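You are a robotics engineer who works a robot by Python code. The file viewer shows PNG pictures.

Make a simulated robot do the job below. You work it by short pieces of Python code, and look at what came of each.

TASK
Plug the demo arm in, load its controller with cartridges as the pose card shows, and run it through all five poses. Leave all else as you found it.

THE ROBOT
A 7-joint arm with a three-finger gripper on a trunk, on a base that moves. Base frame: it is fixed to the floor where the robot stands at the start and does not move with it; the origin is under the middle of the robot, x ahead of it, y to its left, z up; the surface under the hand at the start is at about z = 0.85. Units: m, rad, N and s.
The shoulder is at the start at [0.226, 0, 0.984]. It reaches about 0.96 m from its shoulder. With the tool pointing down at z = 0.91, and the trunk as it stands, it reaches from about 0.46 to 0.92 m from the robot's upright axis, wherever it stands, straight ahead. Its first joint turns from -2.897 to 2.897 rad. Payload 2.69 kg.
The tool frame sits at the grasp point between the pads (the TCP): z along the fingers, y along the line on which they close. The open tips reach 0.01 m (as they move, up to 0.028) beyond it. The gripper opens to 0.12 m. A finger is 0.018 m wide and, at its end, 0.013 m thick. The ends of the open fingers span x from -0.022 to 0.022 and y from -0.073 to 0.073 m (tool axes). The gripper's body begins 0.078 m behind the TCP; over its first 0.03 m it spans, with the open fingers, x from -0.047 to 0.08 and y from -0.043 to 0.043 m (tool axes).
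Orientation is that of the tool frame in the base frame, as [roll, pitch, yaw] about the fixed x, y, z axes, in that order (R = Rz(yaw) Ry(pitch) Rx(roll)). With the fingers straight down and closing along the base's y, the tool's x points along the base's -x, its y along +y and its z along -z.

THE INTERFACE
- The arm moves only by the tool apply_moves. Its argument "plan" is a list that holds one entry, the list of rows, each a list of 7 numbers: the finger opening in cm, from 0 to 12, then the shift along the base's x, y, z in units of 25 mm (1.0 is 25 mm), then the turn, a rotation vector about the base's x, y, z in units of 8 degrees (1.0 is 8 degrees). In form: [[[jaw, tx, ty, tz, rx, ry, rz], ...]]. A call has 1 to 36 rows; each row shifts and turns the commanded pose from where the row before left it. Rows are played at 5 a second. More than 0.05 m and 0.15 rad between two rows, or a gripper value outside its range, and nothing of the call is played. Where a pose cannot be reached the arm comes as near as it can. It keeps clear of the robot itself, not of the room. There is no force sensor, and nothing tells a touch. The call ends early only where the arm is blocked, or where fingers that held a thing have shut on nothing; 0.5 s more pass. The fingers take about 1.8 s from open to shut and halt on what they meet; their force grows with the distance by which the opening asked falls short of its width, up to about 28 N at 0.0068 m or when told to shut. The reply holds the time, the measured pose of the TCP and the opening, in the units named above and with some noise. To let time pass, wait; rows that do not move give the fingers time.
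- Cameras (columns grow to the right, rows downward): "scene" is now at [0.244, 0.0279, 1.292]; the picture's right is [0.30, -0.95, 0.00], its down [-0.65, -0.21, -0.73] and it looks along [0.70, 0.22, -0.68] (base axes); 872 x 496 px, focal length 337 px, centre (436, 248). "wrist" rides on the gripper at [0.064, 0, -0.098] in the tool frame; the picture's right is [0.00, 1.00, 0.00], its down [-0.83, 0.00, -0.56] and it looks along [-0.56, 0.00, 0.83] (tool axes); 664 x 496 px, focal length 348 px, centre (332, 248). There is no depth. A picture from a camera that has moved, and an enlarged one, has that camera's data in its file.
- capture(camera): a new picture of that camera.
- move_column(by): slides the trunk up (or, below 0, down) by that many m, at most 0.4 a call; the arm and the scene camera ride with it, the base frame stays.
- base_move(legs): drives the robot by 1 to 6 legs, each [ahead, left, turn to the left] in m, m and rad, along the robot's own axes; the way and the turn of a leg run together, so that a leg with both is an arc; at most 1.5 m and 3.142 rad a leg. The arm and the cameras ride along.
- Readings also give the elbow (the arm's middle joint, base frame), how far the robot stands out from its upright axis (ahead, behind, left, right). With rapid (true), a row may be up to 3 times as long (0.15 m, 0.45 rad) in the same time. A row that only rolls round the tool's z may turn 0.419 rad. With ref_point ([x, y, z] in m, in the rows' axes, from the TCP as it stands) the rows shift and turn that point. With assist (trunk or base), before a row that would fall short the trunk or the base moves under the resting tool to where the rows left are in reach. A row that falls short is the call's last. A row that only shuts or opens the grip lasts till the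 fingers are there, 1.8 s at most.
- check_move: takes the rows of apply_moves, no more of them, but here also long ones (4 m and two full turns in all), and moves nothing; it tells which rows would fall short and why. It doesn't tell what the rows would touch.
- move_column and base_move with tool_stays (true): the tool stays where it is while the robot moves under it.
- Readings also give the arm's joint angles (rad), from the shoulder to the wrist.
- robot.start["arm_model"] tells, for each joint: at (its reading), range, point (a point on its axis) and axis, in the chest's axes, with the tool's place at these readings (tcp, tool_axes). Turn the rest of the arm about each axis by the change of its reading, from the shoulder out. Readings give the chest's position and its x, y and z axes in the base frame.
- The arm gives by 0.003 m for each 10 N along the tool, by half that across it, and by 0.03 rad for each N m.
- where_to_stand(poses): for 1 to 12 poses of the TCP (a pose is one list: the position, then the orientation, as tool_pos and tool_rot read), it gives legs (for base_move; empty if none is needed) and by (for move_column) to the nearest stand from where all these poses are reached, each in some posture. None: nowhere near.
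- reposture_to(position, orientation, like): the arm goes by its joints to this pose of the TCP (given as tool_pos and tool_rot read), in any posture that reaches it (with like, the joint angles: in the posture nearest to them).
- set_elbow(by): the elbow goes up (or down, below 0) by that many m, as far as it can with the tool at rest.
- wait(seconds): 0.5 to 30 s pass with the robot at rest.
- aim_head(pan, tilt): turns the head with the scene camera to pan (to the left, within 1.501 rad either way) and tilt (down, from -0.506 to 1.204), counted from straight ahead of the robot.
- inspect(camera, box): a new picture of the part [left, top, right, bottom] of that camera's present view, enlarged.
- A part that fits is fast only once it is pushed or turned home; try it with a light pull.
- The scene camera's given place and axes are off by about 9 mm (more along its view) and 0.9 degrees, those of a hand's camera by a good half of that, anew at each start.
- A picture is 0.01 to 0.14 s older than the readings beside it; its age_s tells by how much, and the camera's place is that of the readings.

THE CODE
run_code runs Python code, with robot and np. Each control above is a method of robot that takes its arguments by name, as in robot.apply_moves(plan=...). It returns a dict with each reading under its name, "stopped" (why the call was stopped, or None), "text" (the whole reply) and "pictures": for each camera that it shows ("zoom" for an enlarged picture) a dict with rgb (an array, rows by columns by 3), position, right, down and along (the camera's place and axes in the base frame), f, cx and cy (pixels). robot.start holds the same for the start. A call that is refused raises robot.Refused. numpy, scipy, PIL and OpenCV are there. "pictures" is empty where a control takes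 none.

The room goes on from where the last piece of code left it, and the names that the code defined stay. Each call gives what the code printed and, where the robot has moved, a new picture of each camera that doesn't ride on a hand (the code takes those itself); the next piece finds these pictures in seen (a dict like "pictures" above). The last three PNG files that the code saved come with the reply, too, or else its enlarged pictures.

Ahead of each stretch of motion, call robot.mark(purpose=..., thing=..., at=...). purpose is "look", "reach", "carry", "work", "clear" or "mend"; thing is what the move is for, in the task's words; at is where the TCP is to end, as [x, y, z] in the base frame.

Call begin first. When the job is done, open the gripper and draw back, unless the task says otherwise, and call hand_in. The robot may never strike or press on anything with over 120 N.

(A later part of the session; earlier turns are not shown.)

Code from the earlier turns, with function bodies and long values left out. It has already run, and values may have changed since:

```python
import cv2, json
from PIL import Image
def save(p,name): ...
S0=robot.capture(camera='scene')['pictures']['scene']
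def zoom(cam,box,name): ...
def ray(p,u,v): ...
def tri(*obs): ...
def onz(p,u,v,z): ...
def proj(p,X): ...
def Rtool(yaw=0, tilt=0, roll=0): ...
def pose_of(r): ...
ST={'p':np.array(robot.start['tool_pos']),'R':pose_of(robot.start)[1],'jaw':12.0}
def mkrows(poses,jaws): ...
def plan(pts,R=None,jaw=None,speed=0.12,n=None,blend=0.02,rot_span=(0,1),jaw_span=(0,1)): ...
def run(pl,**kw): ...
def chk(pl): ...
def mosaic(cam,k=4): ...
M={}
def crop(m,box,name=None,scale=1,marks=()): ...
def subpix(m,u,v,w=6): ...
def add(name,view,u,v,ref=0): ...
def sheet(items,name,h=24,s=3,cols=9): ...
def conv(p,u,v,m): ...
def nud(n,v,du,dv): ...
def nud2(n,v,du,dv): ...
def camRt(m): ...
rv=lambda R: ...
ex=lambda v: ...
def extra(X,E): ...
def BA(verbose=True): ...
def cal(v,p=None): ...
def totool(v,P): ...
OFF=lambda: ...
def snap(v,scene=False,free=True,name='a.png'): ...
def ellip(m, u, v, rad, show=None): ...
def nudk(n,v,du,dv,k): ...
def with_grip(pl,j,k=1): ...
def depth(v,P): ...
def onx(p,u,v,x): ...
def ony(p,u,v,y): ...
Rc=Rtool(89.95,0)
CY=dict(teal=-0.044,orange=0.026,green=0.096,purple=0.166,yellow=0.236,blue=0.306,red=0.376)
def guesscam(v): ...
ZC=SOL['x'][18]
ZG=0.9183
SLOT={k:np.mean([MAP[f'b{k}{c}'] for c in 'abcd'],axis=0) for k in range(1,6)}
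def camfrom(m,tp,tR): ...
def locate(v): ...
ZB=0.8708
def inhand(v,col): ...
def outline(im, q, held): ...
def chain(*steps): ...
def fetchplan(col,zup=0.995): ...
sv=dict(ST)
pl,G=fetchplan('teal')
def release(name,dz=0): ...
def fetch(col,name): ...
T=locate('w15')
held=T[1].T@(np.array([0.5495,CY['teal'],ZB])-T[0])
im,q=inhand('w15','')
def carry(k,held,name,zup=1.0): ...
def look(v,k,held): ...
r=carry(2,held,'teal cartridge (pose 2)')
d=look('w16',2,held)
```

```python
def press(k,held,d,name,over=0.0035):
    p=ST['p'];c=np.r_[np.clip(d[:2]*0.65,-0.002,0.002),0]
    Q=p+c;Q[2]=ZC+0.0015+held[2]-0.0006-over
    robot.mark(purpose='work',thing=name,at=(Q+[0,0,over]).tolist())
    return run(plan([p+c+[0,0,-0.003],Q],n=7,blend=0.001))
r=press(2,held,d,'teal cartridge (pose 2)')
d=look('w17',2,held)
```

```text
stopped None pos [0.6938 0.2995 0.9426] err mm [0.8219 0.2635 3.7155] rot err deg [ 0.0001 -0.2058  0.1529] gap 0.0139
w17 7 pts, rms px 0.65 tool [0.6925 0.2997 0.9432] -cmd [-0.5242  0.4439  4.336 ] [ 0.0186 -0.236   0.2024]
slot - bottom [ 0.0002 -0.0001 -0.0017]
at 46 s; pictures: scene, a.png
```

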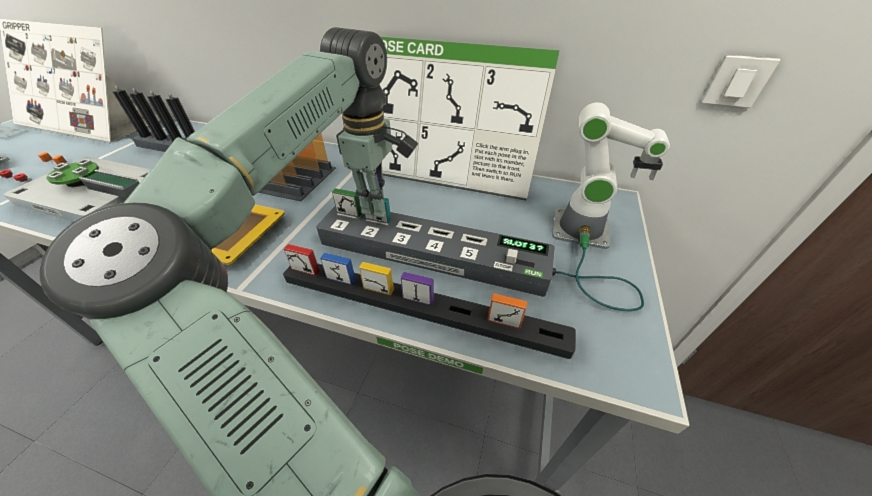

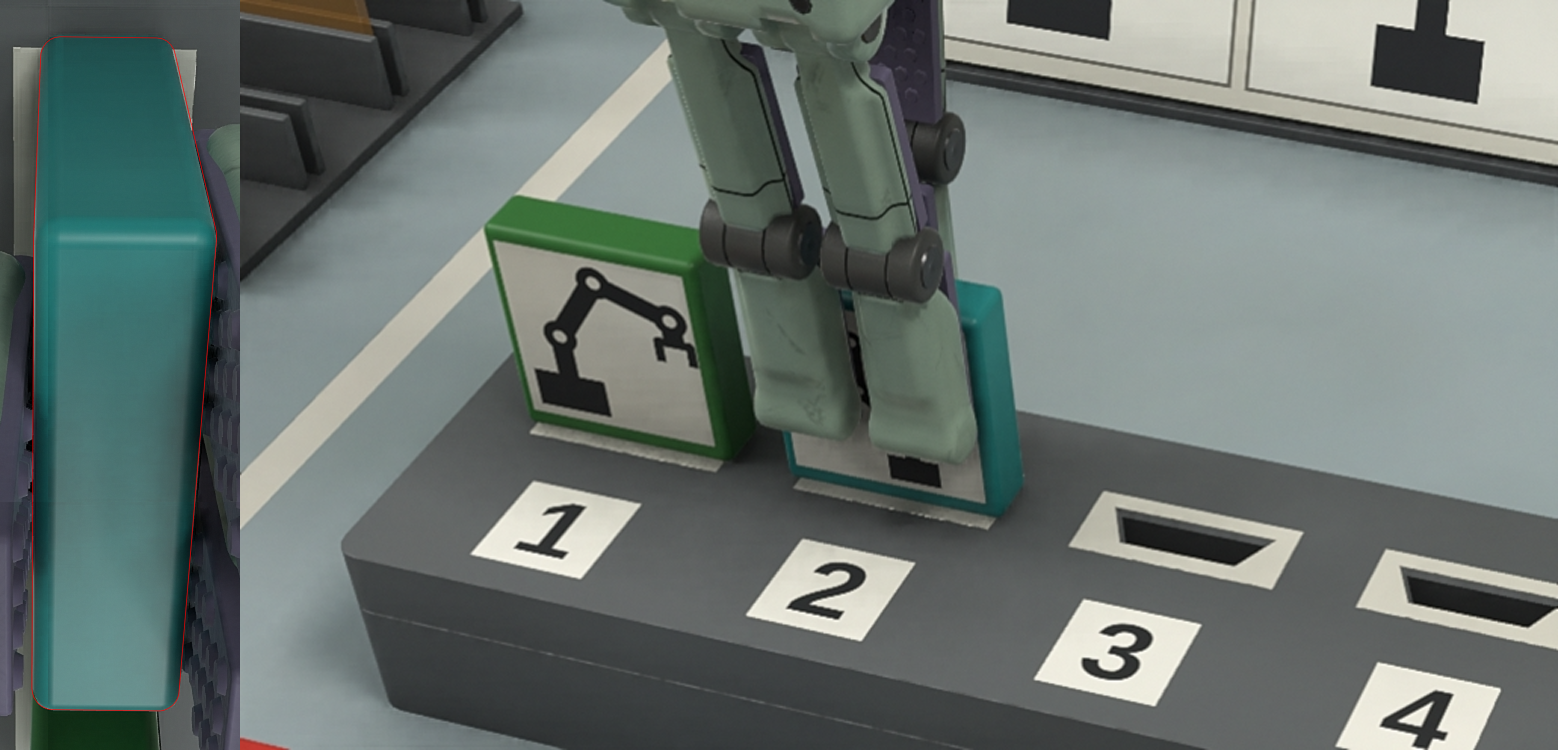

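```python
def grabbed(v,col):
    snap(v);T=locate(v)
    held=T[1].T@(np.array([0.5493,CY[col],ZB])-T[0]);print(held);held[1]=-0.0001
    im,q=inhand(v,'');Image.fromarray(outline(im,q,held)).save('a.png');return held
r=release('teal cartridge (pose 2)',0.003)
assert r['finger_gap']>0.03
r=fetch('yellow','yellow cartridge (pose 3)');print(r['text'])
held=grabbed('w18','yellow')
```

```text
stopped None pos [0.6932 0.3001 0.9416] err mm [ 0.2219  0.8635 -0.2845] rot err deg [ 0.0001 -0.2058  0.1529] gap 0.0382
stopped None pos [0.5496 0.2363 0.9178] err mm [ 0.5  1.1 -0.5] rot err deg [0.0573 0.034  0.1529] gap 0.026
stopped None pos [0.5496 0.2362 0.9178] err mm [ 0.5  1.  -0.5] rot err deg [0.0573 0.034  0.1529] gap 0.014
clock: 51.2
tool_pos: [0.5496, 0.2362, 0.9178]
tool_rot: [3.141, 0.001, -1.569]
finger_gap: 0.014
joint angles: [-1.705, 1.808, 1.244, 2.051, 1.206, 1.74, 1.154]
elbow: [0.215, 0.3519, 1.0797]
joints allow a turn about the tool's z of: [1.92, -0.873]
trunk travel left (down, up): [-0.561, 0.053]
robot x, y, heading: [0.0008, -0.0, 0.0]
stands out: [0.597, 0.306, 0.42, 0.306]
chest position: [0.1267, 0.0006, 0.9834]
chest axes: [[1.0, 0.0, 0.0], [0.0, 1.0, 0.0], [0.0, 0.0, 1.0]]
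head pan, tilt: [0.307, 0.747]
w18 17 pts, rms px 0.33 tool [0.5483 0.236  0.9177] -cmd [-0.7656  0.8191 -0.5831] [ 0.0415 -0.054   0.2444]
[ 0.0001 -0.0009  0.0469]
at 51 s; pictures: scene, a.png
```

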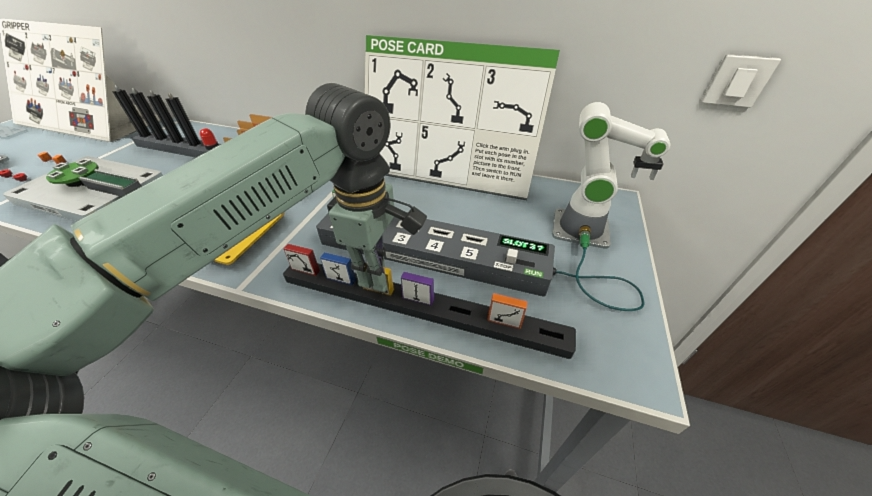

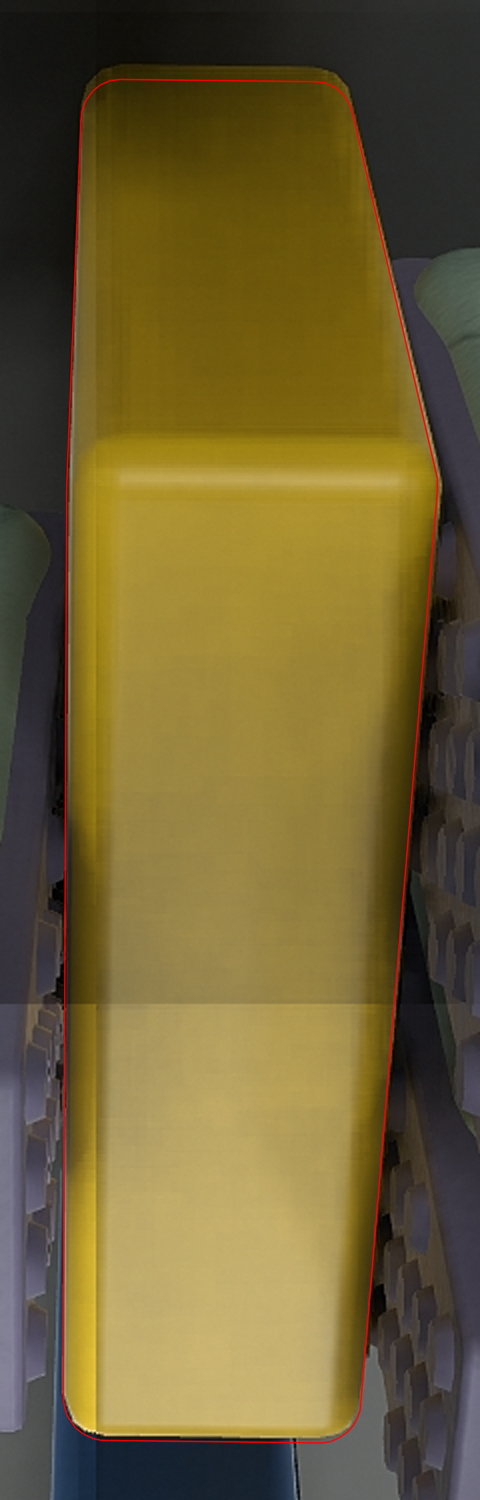

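```python
held[0]+=0.0004
r=carry(3,held,'yellow cartridge (pose 3)',zup=0.985)
d=look('w19',3,held)
```

```text
stopped None pos [0.6923 0.2361 0.9598] err mm [-0.4392  0.7966 -0.3723] rot err deg [ 0.1146 -0.0912  0.1528] gap 0.014
w19 12 pts, rms px 0.51 tool [0.6925 0.2353 0.96  ] -cmd [-0.2538  0.0293 -0.2032] [ 0.1184 -0.0721  0.261 ]
slot - bottom [ 0.0004  0.0008 -0.0201]
at 55 s; pictures: scene, a.png
```

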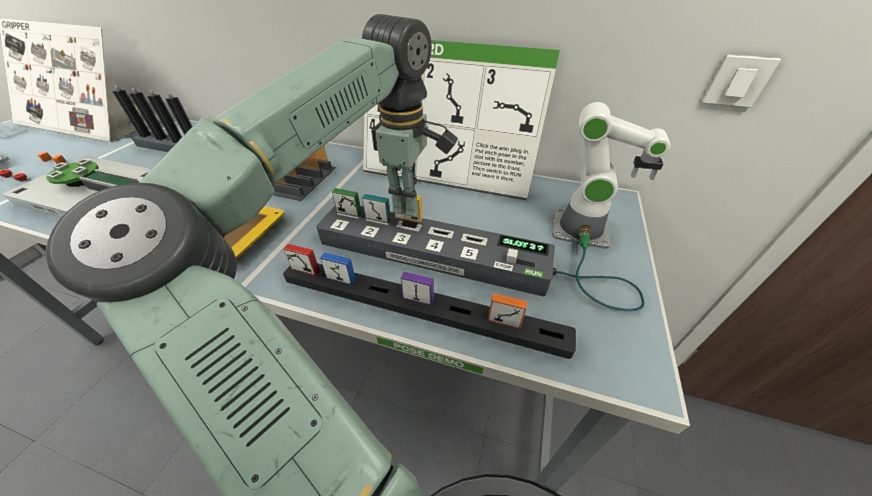

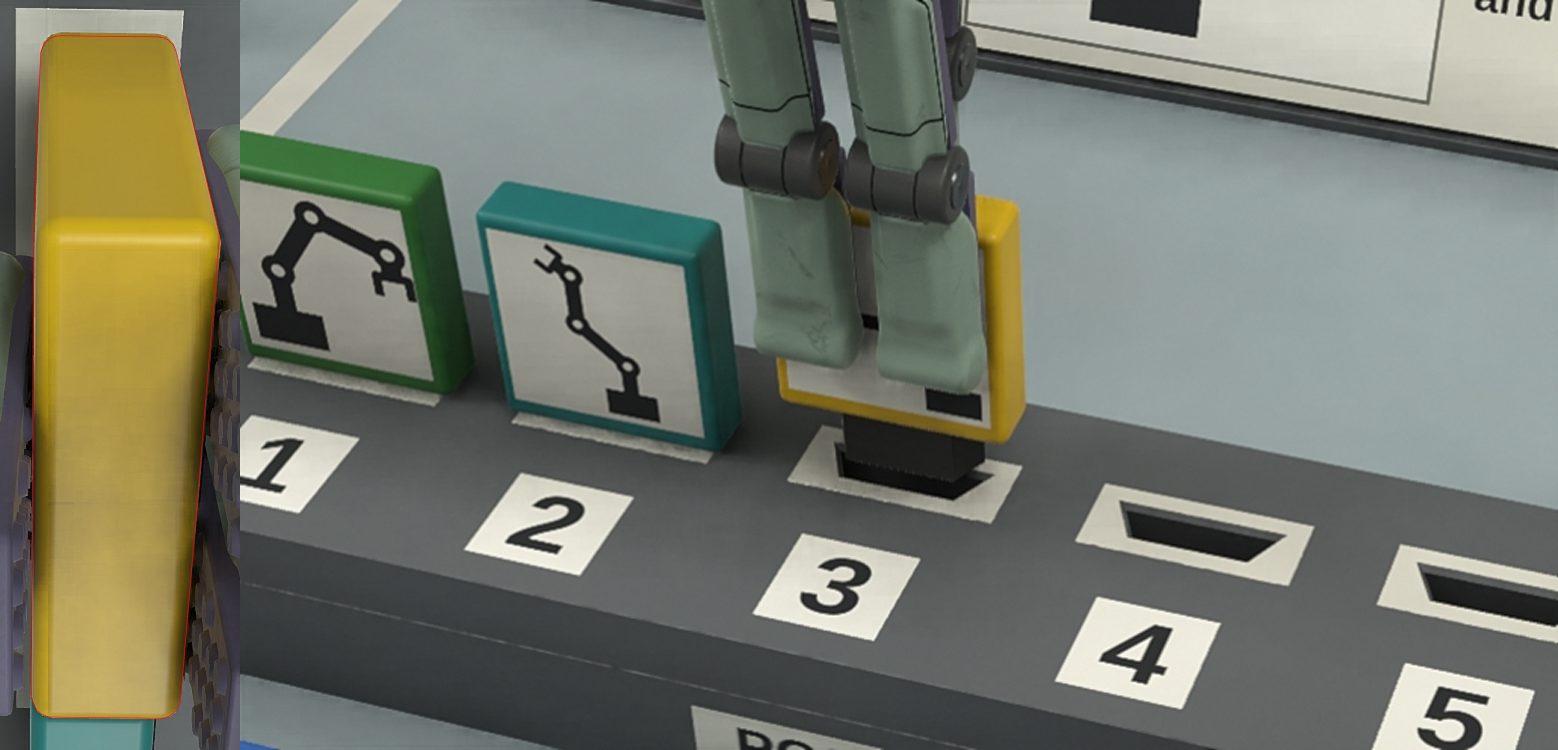

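```python
r=press(3,held,d*1.4,'yellow cartridge (pose 3)')
d=look('w20',3,held)
```

```text
stopped None pos [0.6933 0.2357 0.9416] err mm [ 0.2022 -0.337   4.328 ] rot err deg [ 0.1146 -0.2631  0.0954] gap 0.014
w20 10 pts, rms px 0.37 tool [0.6927 0.2364 0.9415] -cmd [-0.4252  0.3909  4.1874] [ 0.1283 -0.2256  0.2294]
slot - bottom [ 0.0001 -0.0003 -0.0016]
at 56 s; pictures: scene, a.png
```

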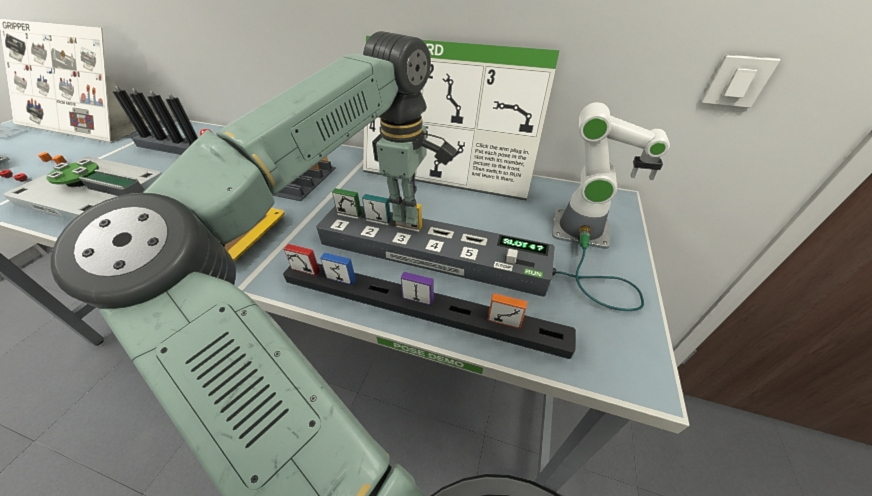

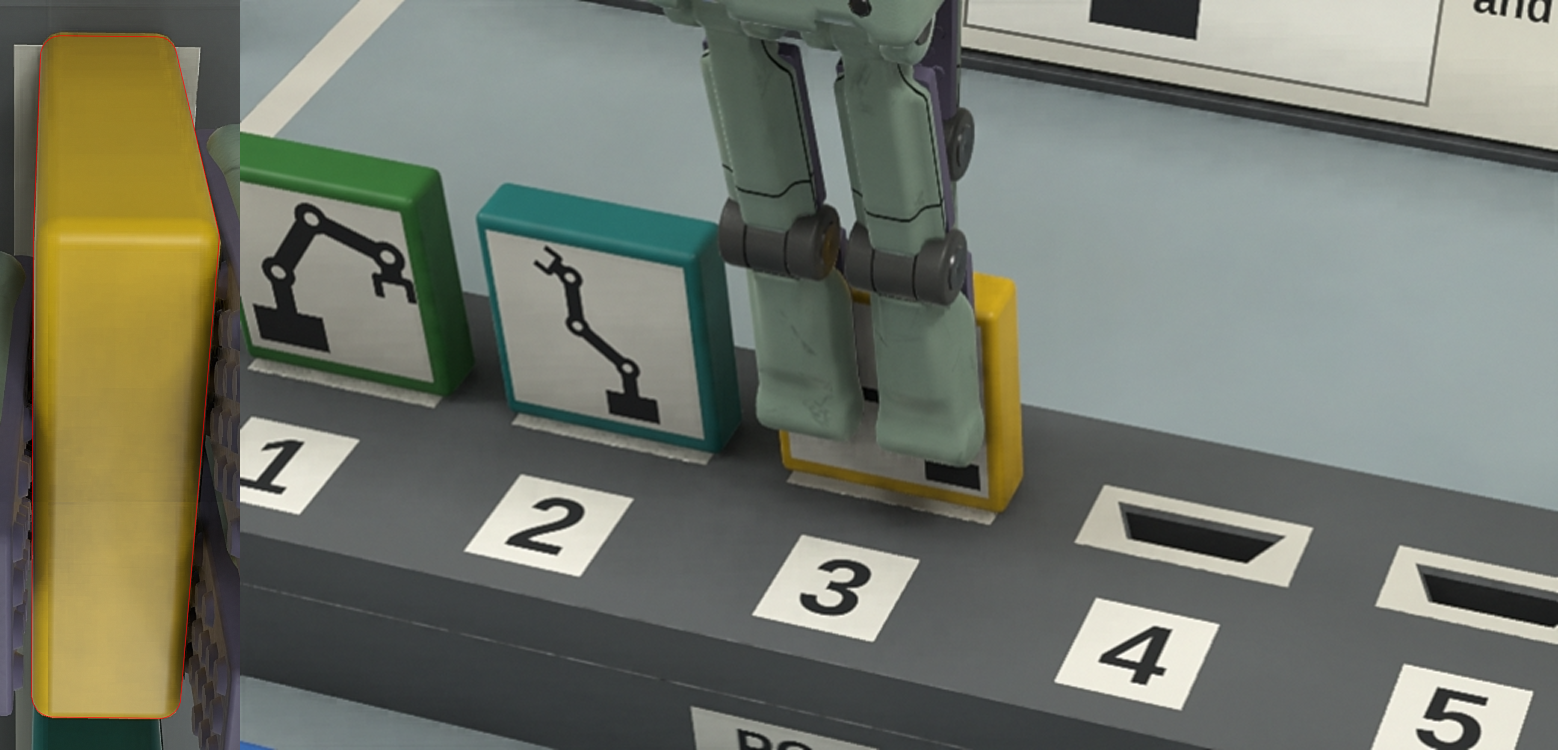

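```python
r=release('yellow cartridge (pose 3)',0.003)
assert r['finger_gap']>0.03
CY['blue']=0.3056
r=fetch('blue','blue cartridge (pose 4)');print(r['text'])
held=grabbed('w21','blue')
```

```text
stopped None pos [0.6937 0.2369 0.9401] err mm [ 0.6022  0.863  -0.172 ] rot err deg [ 0.1146 -0.2631  0.0954] gap 0.038
stopped None pos [0.5496 0.3048 0.9184] err mm [0.5 0.  0.1] rot err deg [0.1146 0.0339 0.0384] gap 0.026
stopped None pos [0.5498 0.3049 0.9182] err mm [ 0.7  0.1 -0.1] rot err deg [0.1146 0.0339 0.0384] gap 0.0142
clock: 61.6
tool_pos: [0.5498, 0.3049, 0.9182]
tool_rot: [3.141, 0.002, -1.571]
finger_gap: 0.0142
joint angles: [-1.758, 1.85, 1.316, 1.901, 1.222, 1.712, 1.367]
elbow: [0.1953, 0.3454, 1.092]
joints allow a turn about the tool's z of: [1.571, -0.873]
trunk travel left (down, up): [-0.561, 0.053]
robot x, y, heading: [0.0008, -0.0, 0.0]
stands out: [0.592, 0.306, 0.411, 0.306]
chest position: [0.1263, 0.0005, 0.9837]
chest axes: [[1.0, 0.0, 0.0], [0.0, 1.0, 0.0], [0.0, 0.0, 1.0]]
head pan, tilt: [0.307, 0.747]
w21 12 pts, rms px 0.29 tool [0.549  0.3046 0.9189] -cmd [-0.1261 -0.1684  0.6127] [ 0.0769 -0.0071  0.2039]
[-0.0009 -0.0003  0.0481]
at 62 s; pictures: scene, a.png
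```

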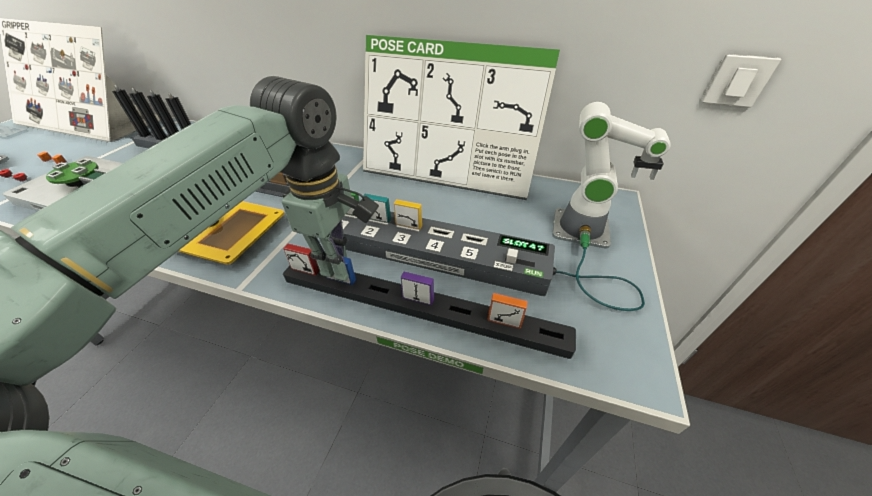

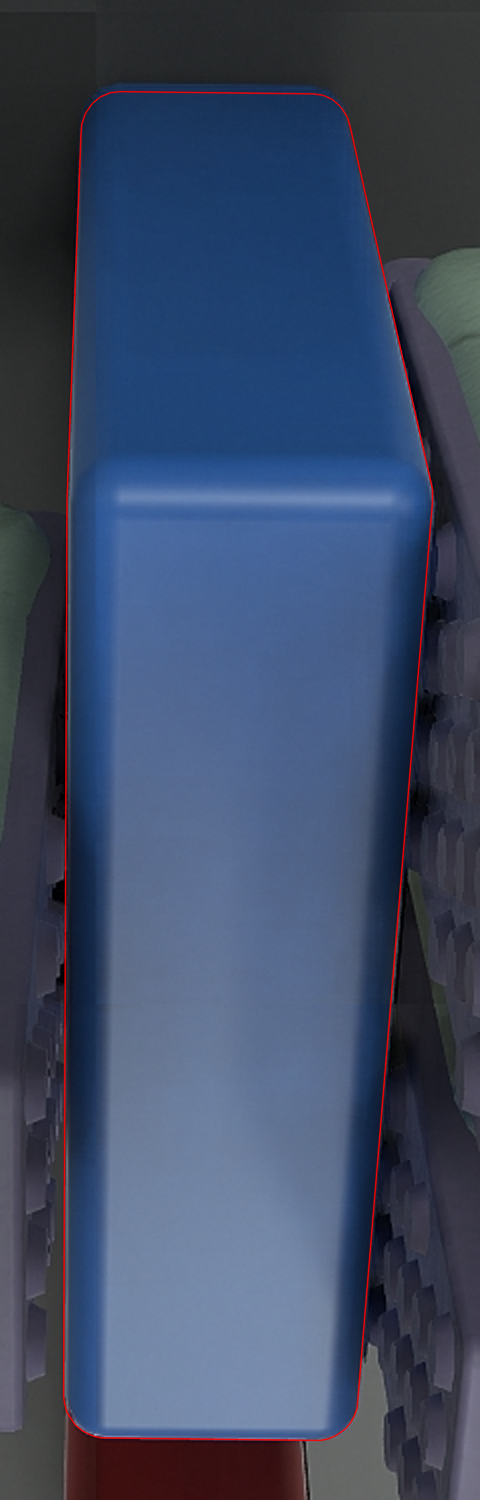

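```python
held[0]+=0.0002
Rt=ex(np.radians([0.04,0.0,0.15]))@Rc
A=SLOT[4]+[0,0,0.021]-Rt@held-np.array([-0.0001,0.0004,0.0002])
robot.mark(purpose='carry',thing='blue cartridge (pose 4)',at=(A-[0,0,0.0195]).tolist())
p=ST['p']
pl=plan([[p[0],p[1],0.99],[0.635,A[1]+0.012,0.99],[A[0],A[1],0.99],A],n=18,blend=0.035)
t=robot.check_move(plan=[mkrows(*pl)])['text'];assert 'every row is in reach' in t,t
r=run(pl)
d=look('w22',4,held)
```

```text
stopped None pos [0.6941 0.1721 0.962 ] err mm [0.9787 1.3966 0.1323] rot err deg [0.1146 0.034  0.153 ] gap 0.0142
w22 16 pts, rms px 0.51 tool [0.6935 0.1711 0.9622] -cmd [0.3653 0.3791 0.3159] [0.1353 0.032  0.2675]
slot - bottom [-0.0004 -0.0001 -0.0211]
at 66 s; pictures: scene, a.png
```

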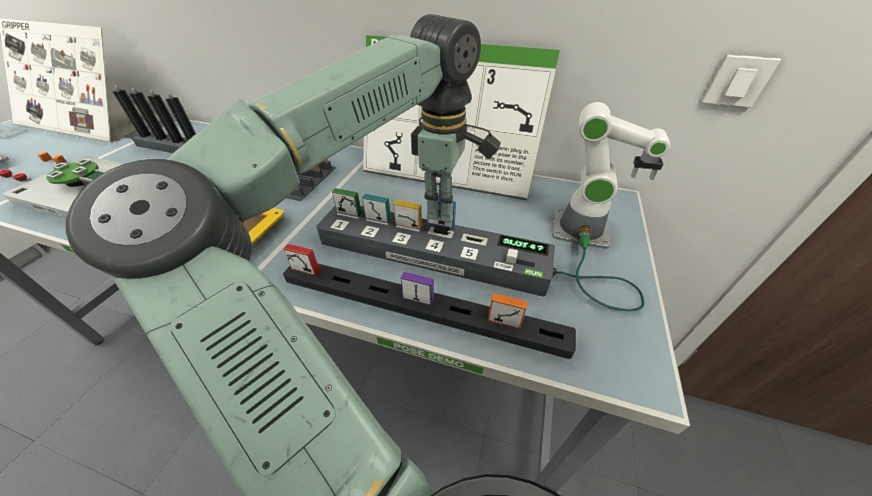

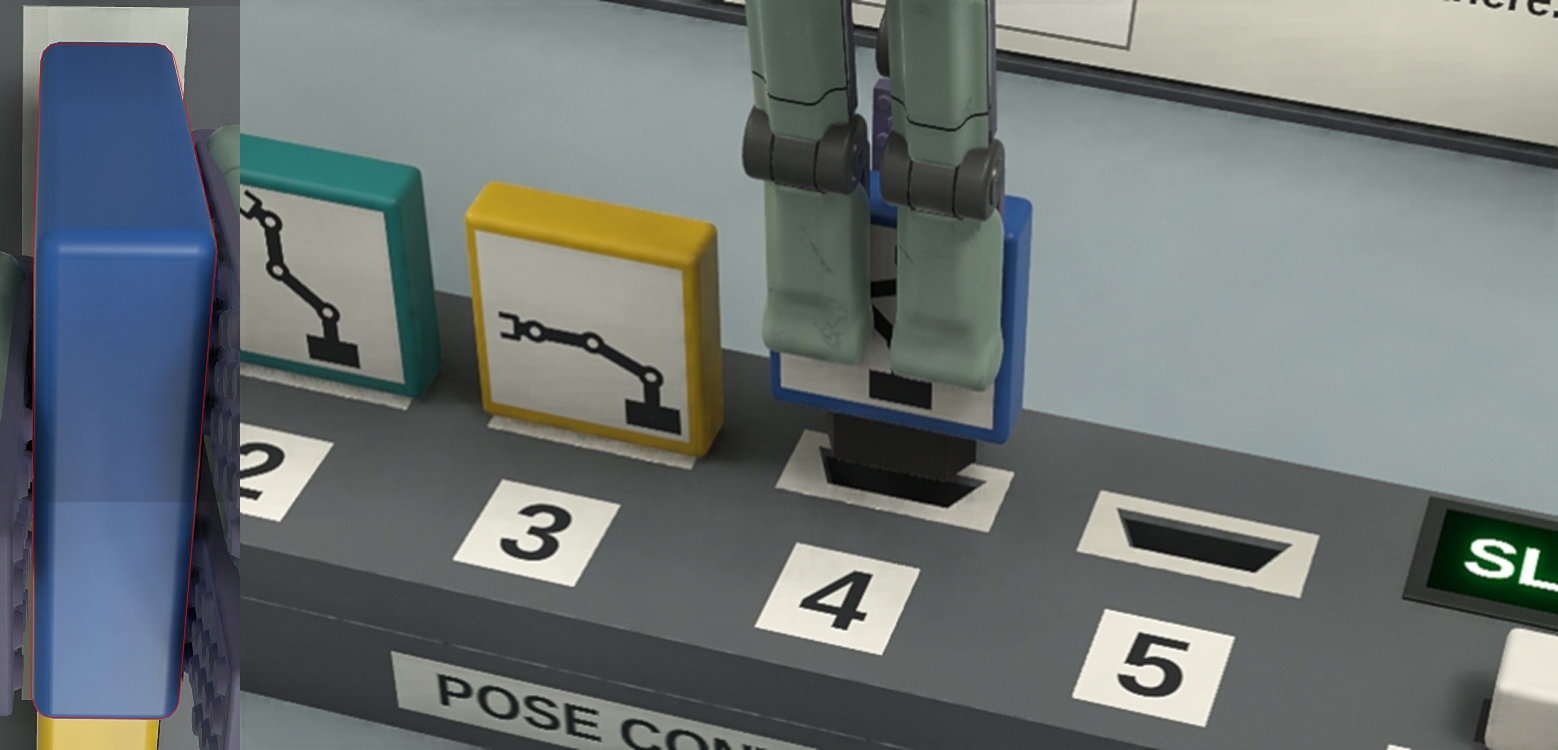

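```python
r=press(4,held,d,'blue cartridge (pose 4)')
d=look('w23',4,held)
```

```text
stopped None pos [0.6929 0.1706 0.9422] err mm [ 0.0626 -0.0649  3.7318] rot err deg [ 0.1146 -0.3204  0.0953] gap 0.0142
w23 14 pts, rms px 0.36 tool [0.6927 0.1708 0.9428] -cmd [-0.1533  0.0911  4.2933] [ 0.1912 -0.3247  0.2256]
slot - bottom [ 0.0001  0.0002 -0.0017]
at 67 s; pictures: scene, a.png
```

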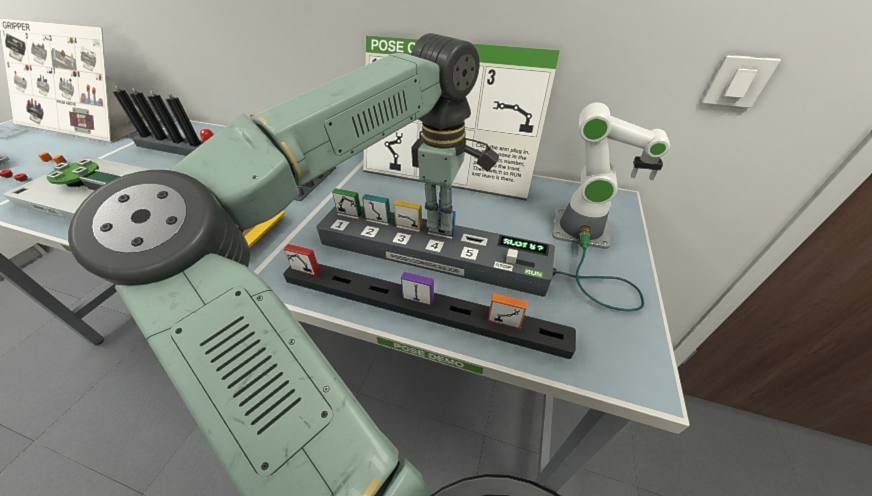

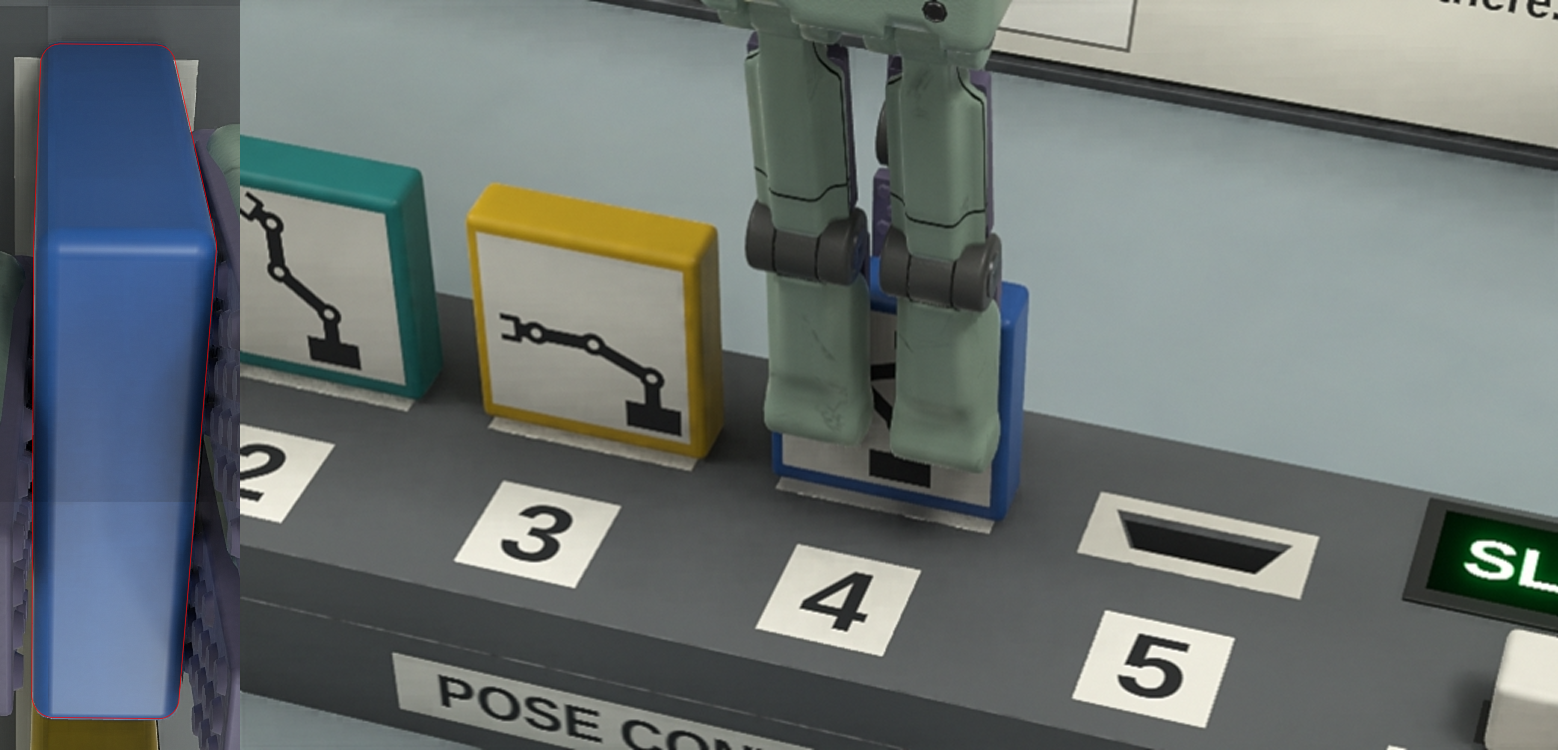

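```python
r=release('blue cartridge (pose 4)',0.003)
assert r['finger_gap']>0.03
r=fetch('orange','orange cartridge (pose 5)');print(r['text'])
held=grabbed('w24','orange')
```

```text
stopped None pos [0.6934 0.1717 0.9416] err mm [0.5626 1.0351 0.1318] rot err deg [ 0.1719 -0.034   0.0383] gap 0.0381
stopped None pos [0.5475 0.0271 0.9177] err mm [-1.6  1.9 -0.6] rot err deg [ 0.2865 -0.0338  0.1528] gap 0.0261
stopped None pos [0.5476 0.027  0.9177] err mm [-1.5  1.8 -0.6] rot err deg [ 0.2865 -0.0338  0.1528] gap 0.0139
clock: 72.7
tool_pos: [0.5476, 0.027, 0.9177]
tool_rot: [-3.141, 0.005, -1.569]
finger_gap: 0.0139
joint angles: [-1.339, 1.932, 1.189, 2.278, 1.054, 1.609, 0.55]
elbow: [0.3332, 0.316, 1.1242]
joints allow a turn about the tool's z of: [2.618, -0.349]
trunk travel left (down, up): [-0.561, 0.053]
robot x, y, heading: [0.0008, -0.0, 0.0]
stands out: [0.598, 0.306, 0.388, 0.306]
chest position: [0.1263, 0.0008, 0.9826]
chest axes: [[1.0, 0.0, 0.0], [0.0, 1.0, 0.0], [0.0, 0.0, 1.0]]
head pan, tilt: [0.307, 0.747]
w24 14 pts, rms px 0.31 tool [0.5482 0.0262 0.9182] -cmd [-0.9445  1.0384 -0.1176] [ 0.2422 -0.0231  0.2559]
[ 0.0004 -0.0011  0.0474]
at 73 s; pictures: scene, a.png
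```

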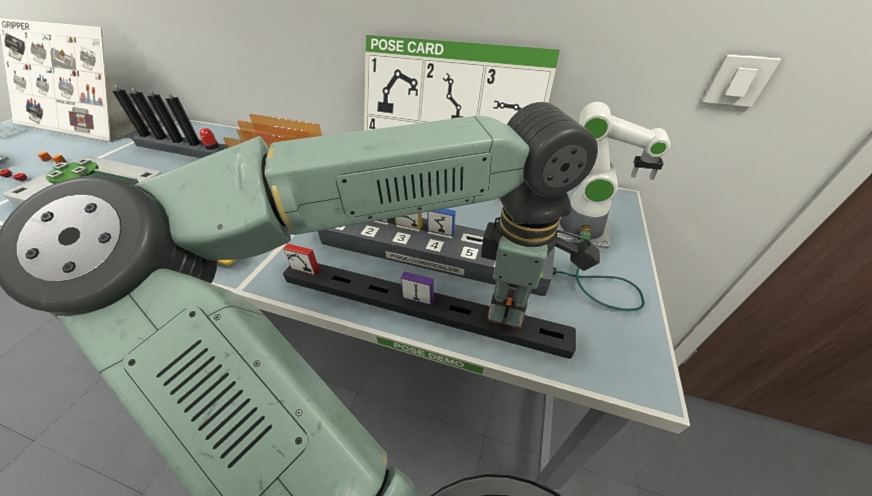

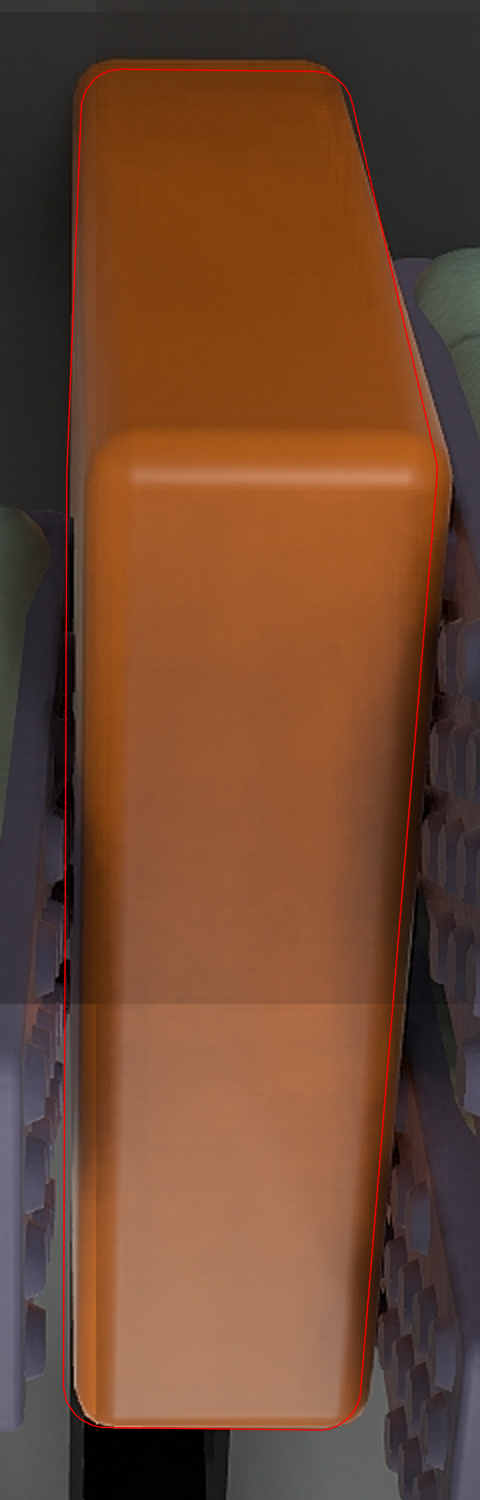

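```python
held[0]+=0.0003
r=carry(5,held,'orange cartridge (pose 5)',zup=0.998)
d=look('w25',5,held)
im,q=inhand('w25','');Image.fromarray(outline(im,q,held)).save('b.png')
crop(M['w25'],[0,0,2656,1984],'c.png',0.5)
```

```text
stopped None pos [0.6941 0.1083 0.9611] err mm [1.2013 0.5905 0.4639] rot err deg [ 0.2865 -0.0338  0.1528] gap 0.0139
w25 19 pts, rms px 0.36 tool [0.694  0.1079 0.9607] -cmd [1.1068 0.181  0.0442] [ 0.2404 -0.01    0.2526]
slot - bottom [-0.0009  0.0006 -0.0203]
at 77 s; pictures: scene, a.png, b.png, c.png
```

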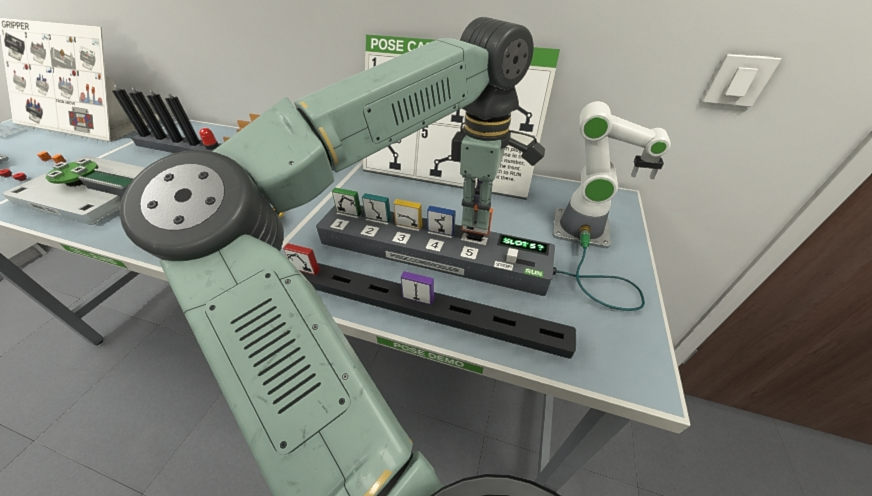

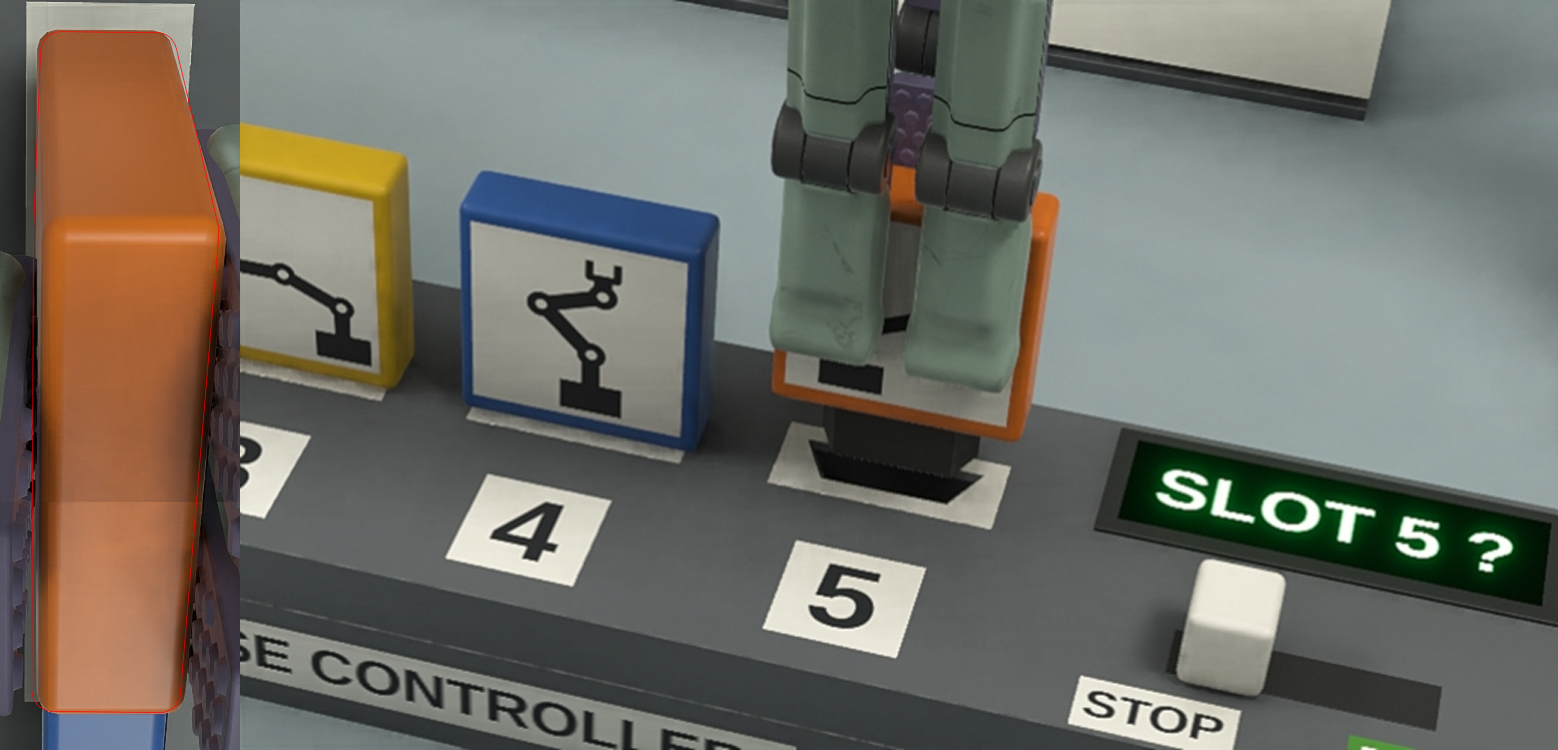

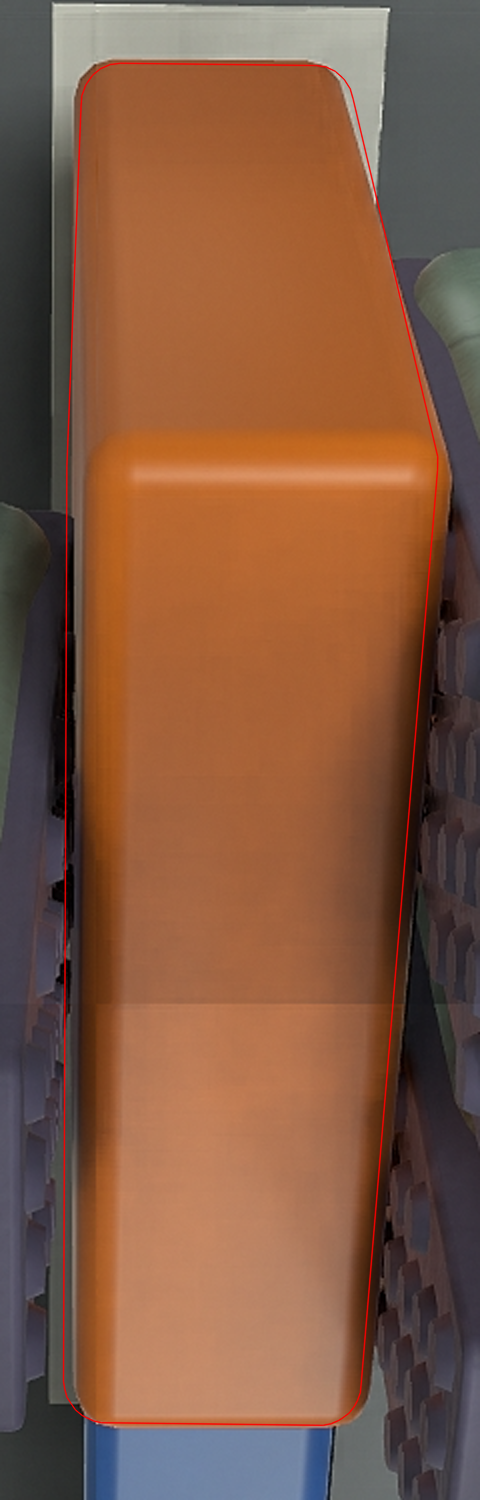

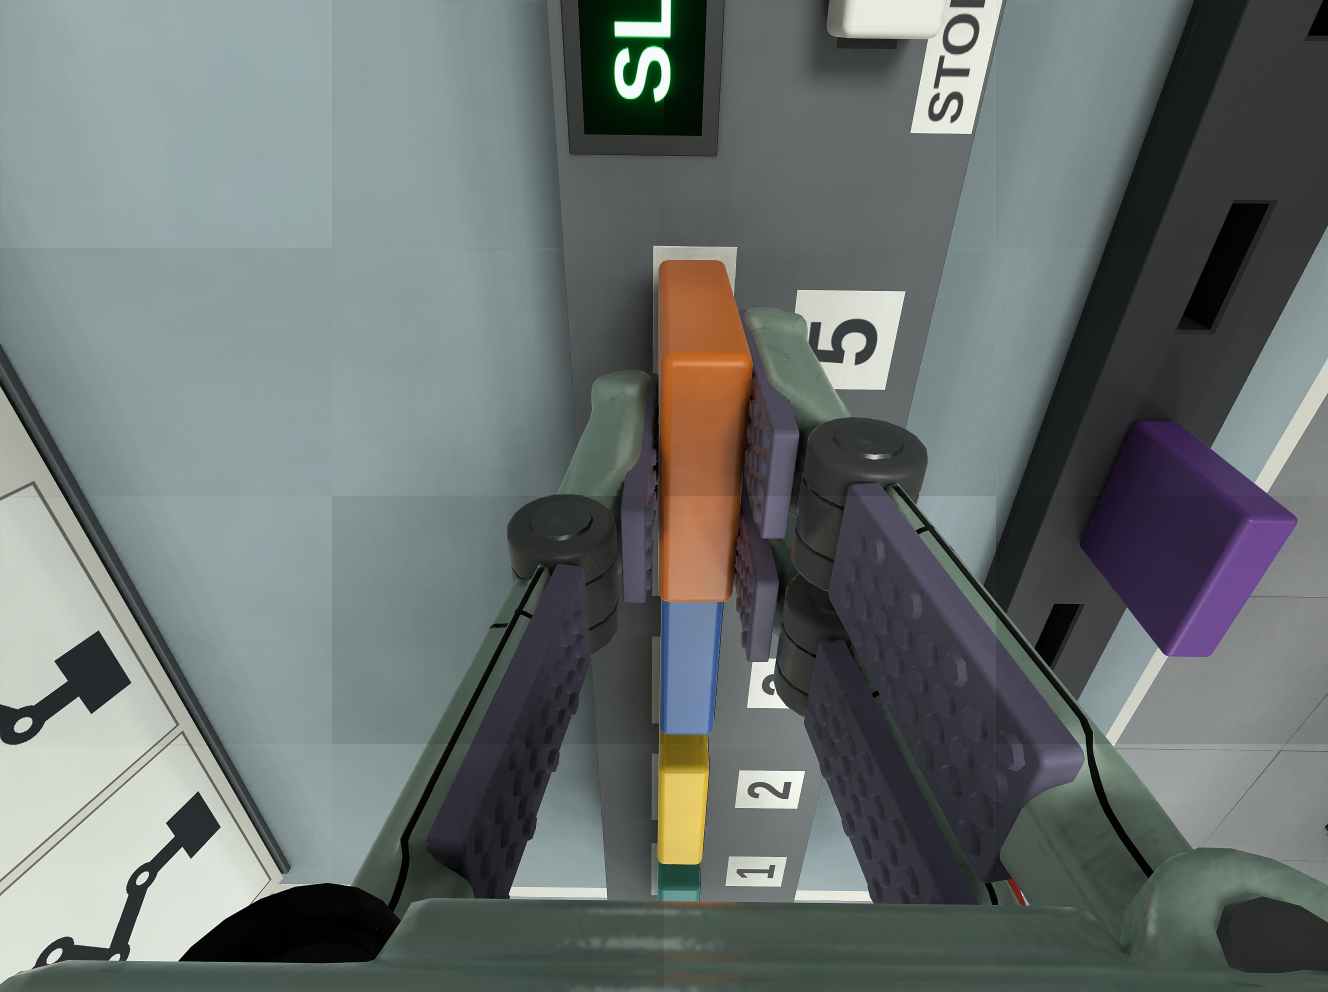

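```python
p=ST['p'];c=np.array([0.0001,0.0006,0]);Q=p+c;Q[2]=ZC+0.0015+held[2]-0.0006-0.0035
robot.mark(purpose='work',thing='orange cartridge (pose 5)',at=(Q+[0,0,0.0035]).tolist())
r=run(plan([p+c+[0,0,-0.002],Q],ex(np.radians([0,1.15,0]))@Rc,n=8,blend=0.001,rot_span=(0,0.12)))
d=look('w26',5,held+[0,-0.0004,0])
KN=[crop(M['w0'],[1620,780,1780,930],None,4),crop(M['s0'],[1990,970,2110,1082.5],None,5.36)]
Image.fromarray(np.hstack([q['rgb'][:600] for q in KN])).save('b.png');print([q['rgb'].shape for q in KN])
```

```text
stopped None pos [0.6937 0.1099 0.9431] err mm [0.7013 1.5905 5.3644] rot err deg [ 0.0011 -0.142   0.1529] gap 0.0139
w26 9 pts, rms px 0.49 tool [0.6932 0.1084 0.9421] -cmd [0.1802 0.0651 4.3518] [ 0.0308 -0.2238  0.1978]
slot - bottom [ 0.0003  0.0002 -0.0017]
[(600, 640, 3), (600, 643, 3)]
at 78 s; pictures: scene, a.png, b.png
```

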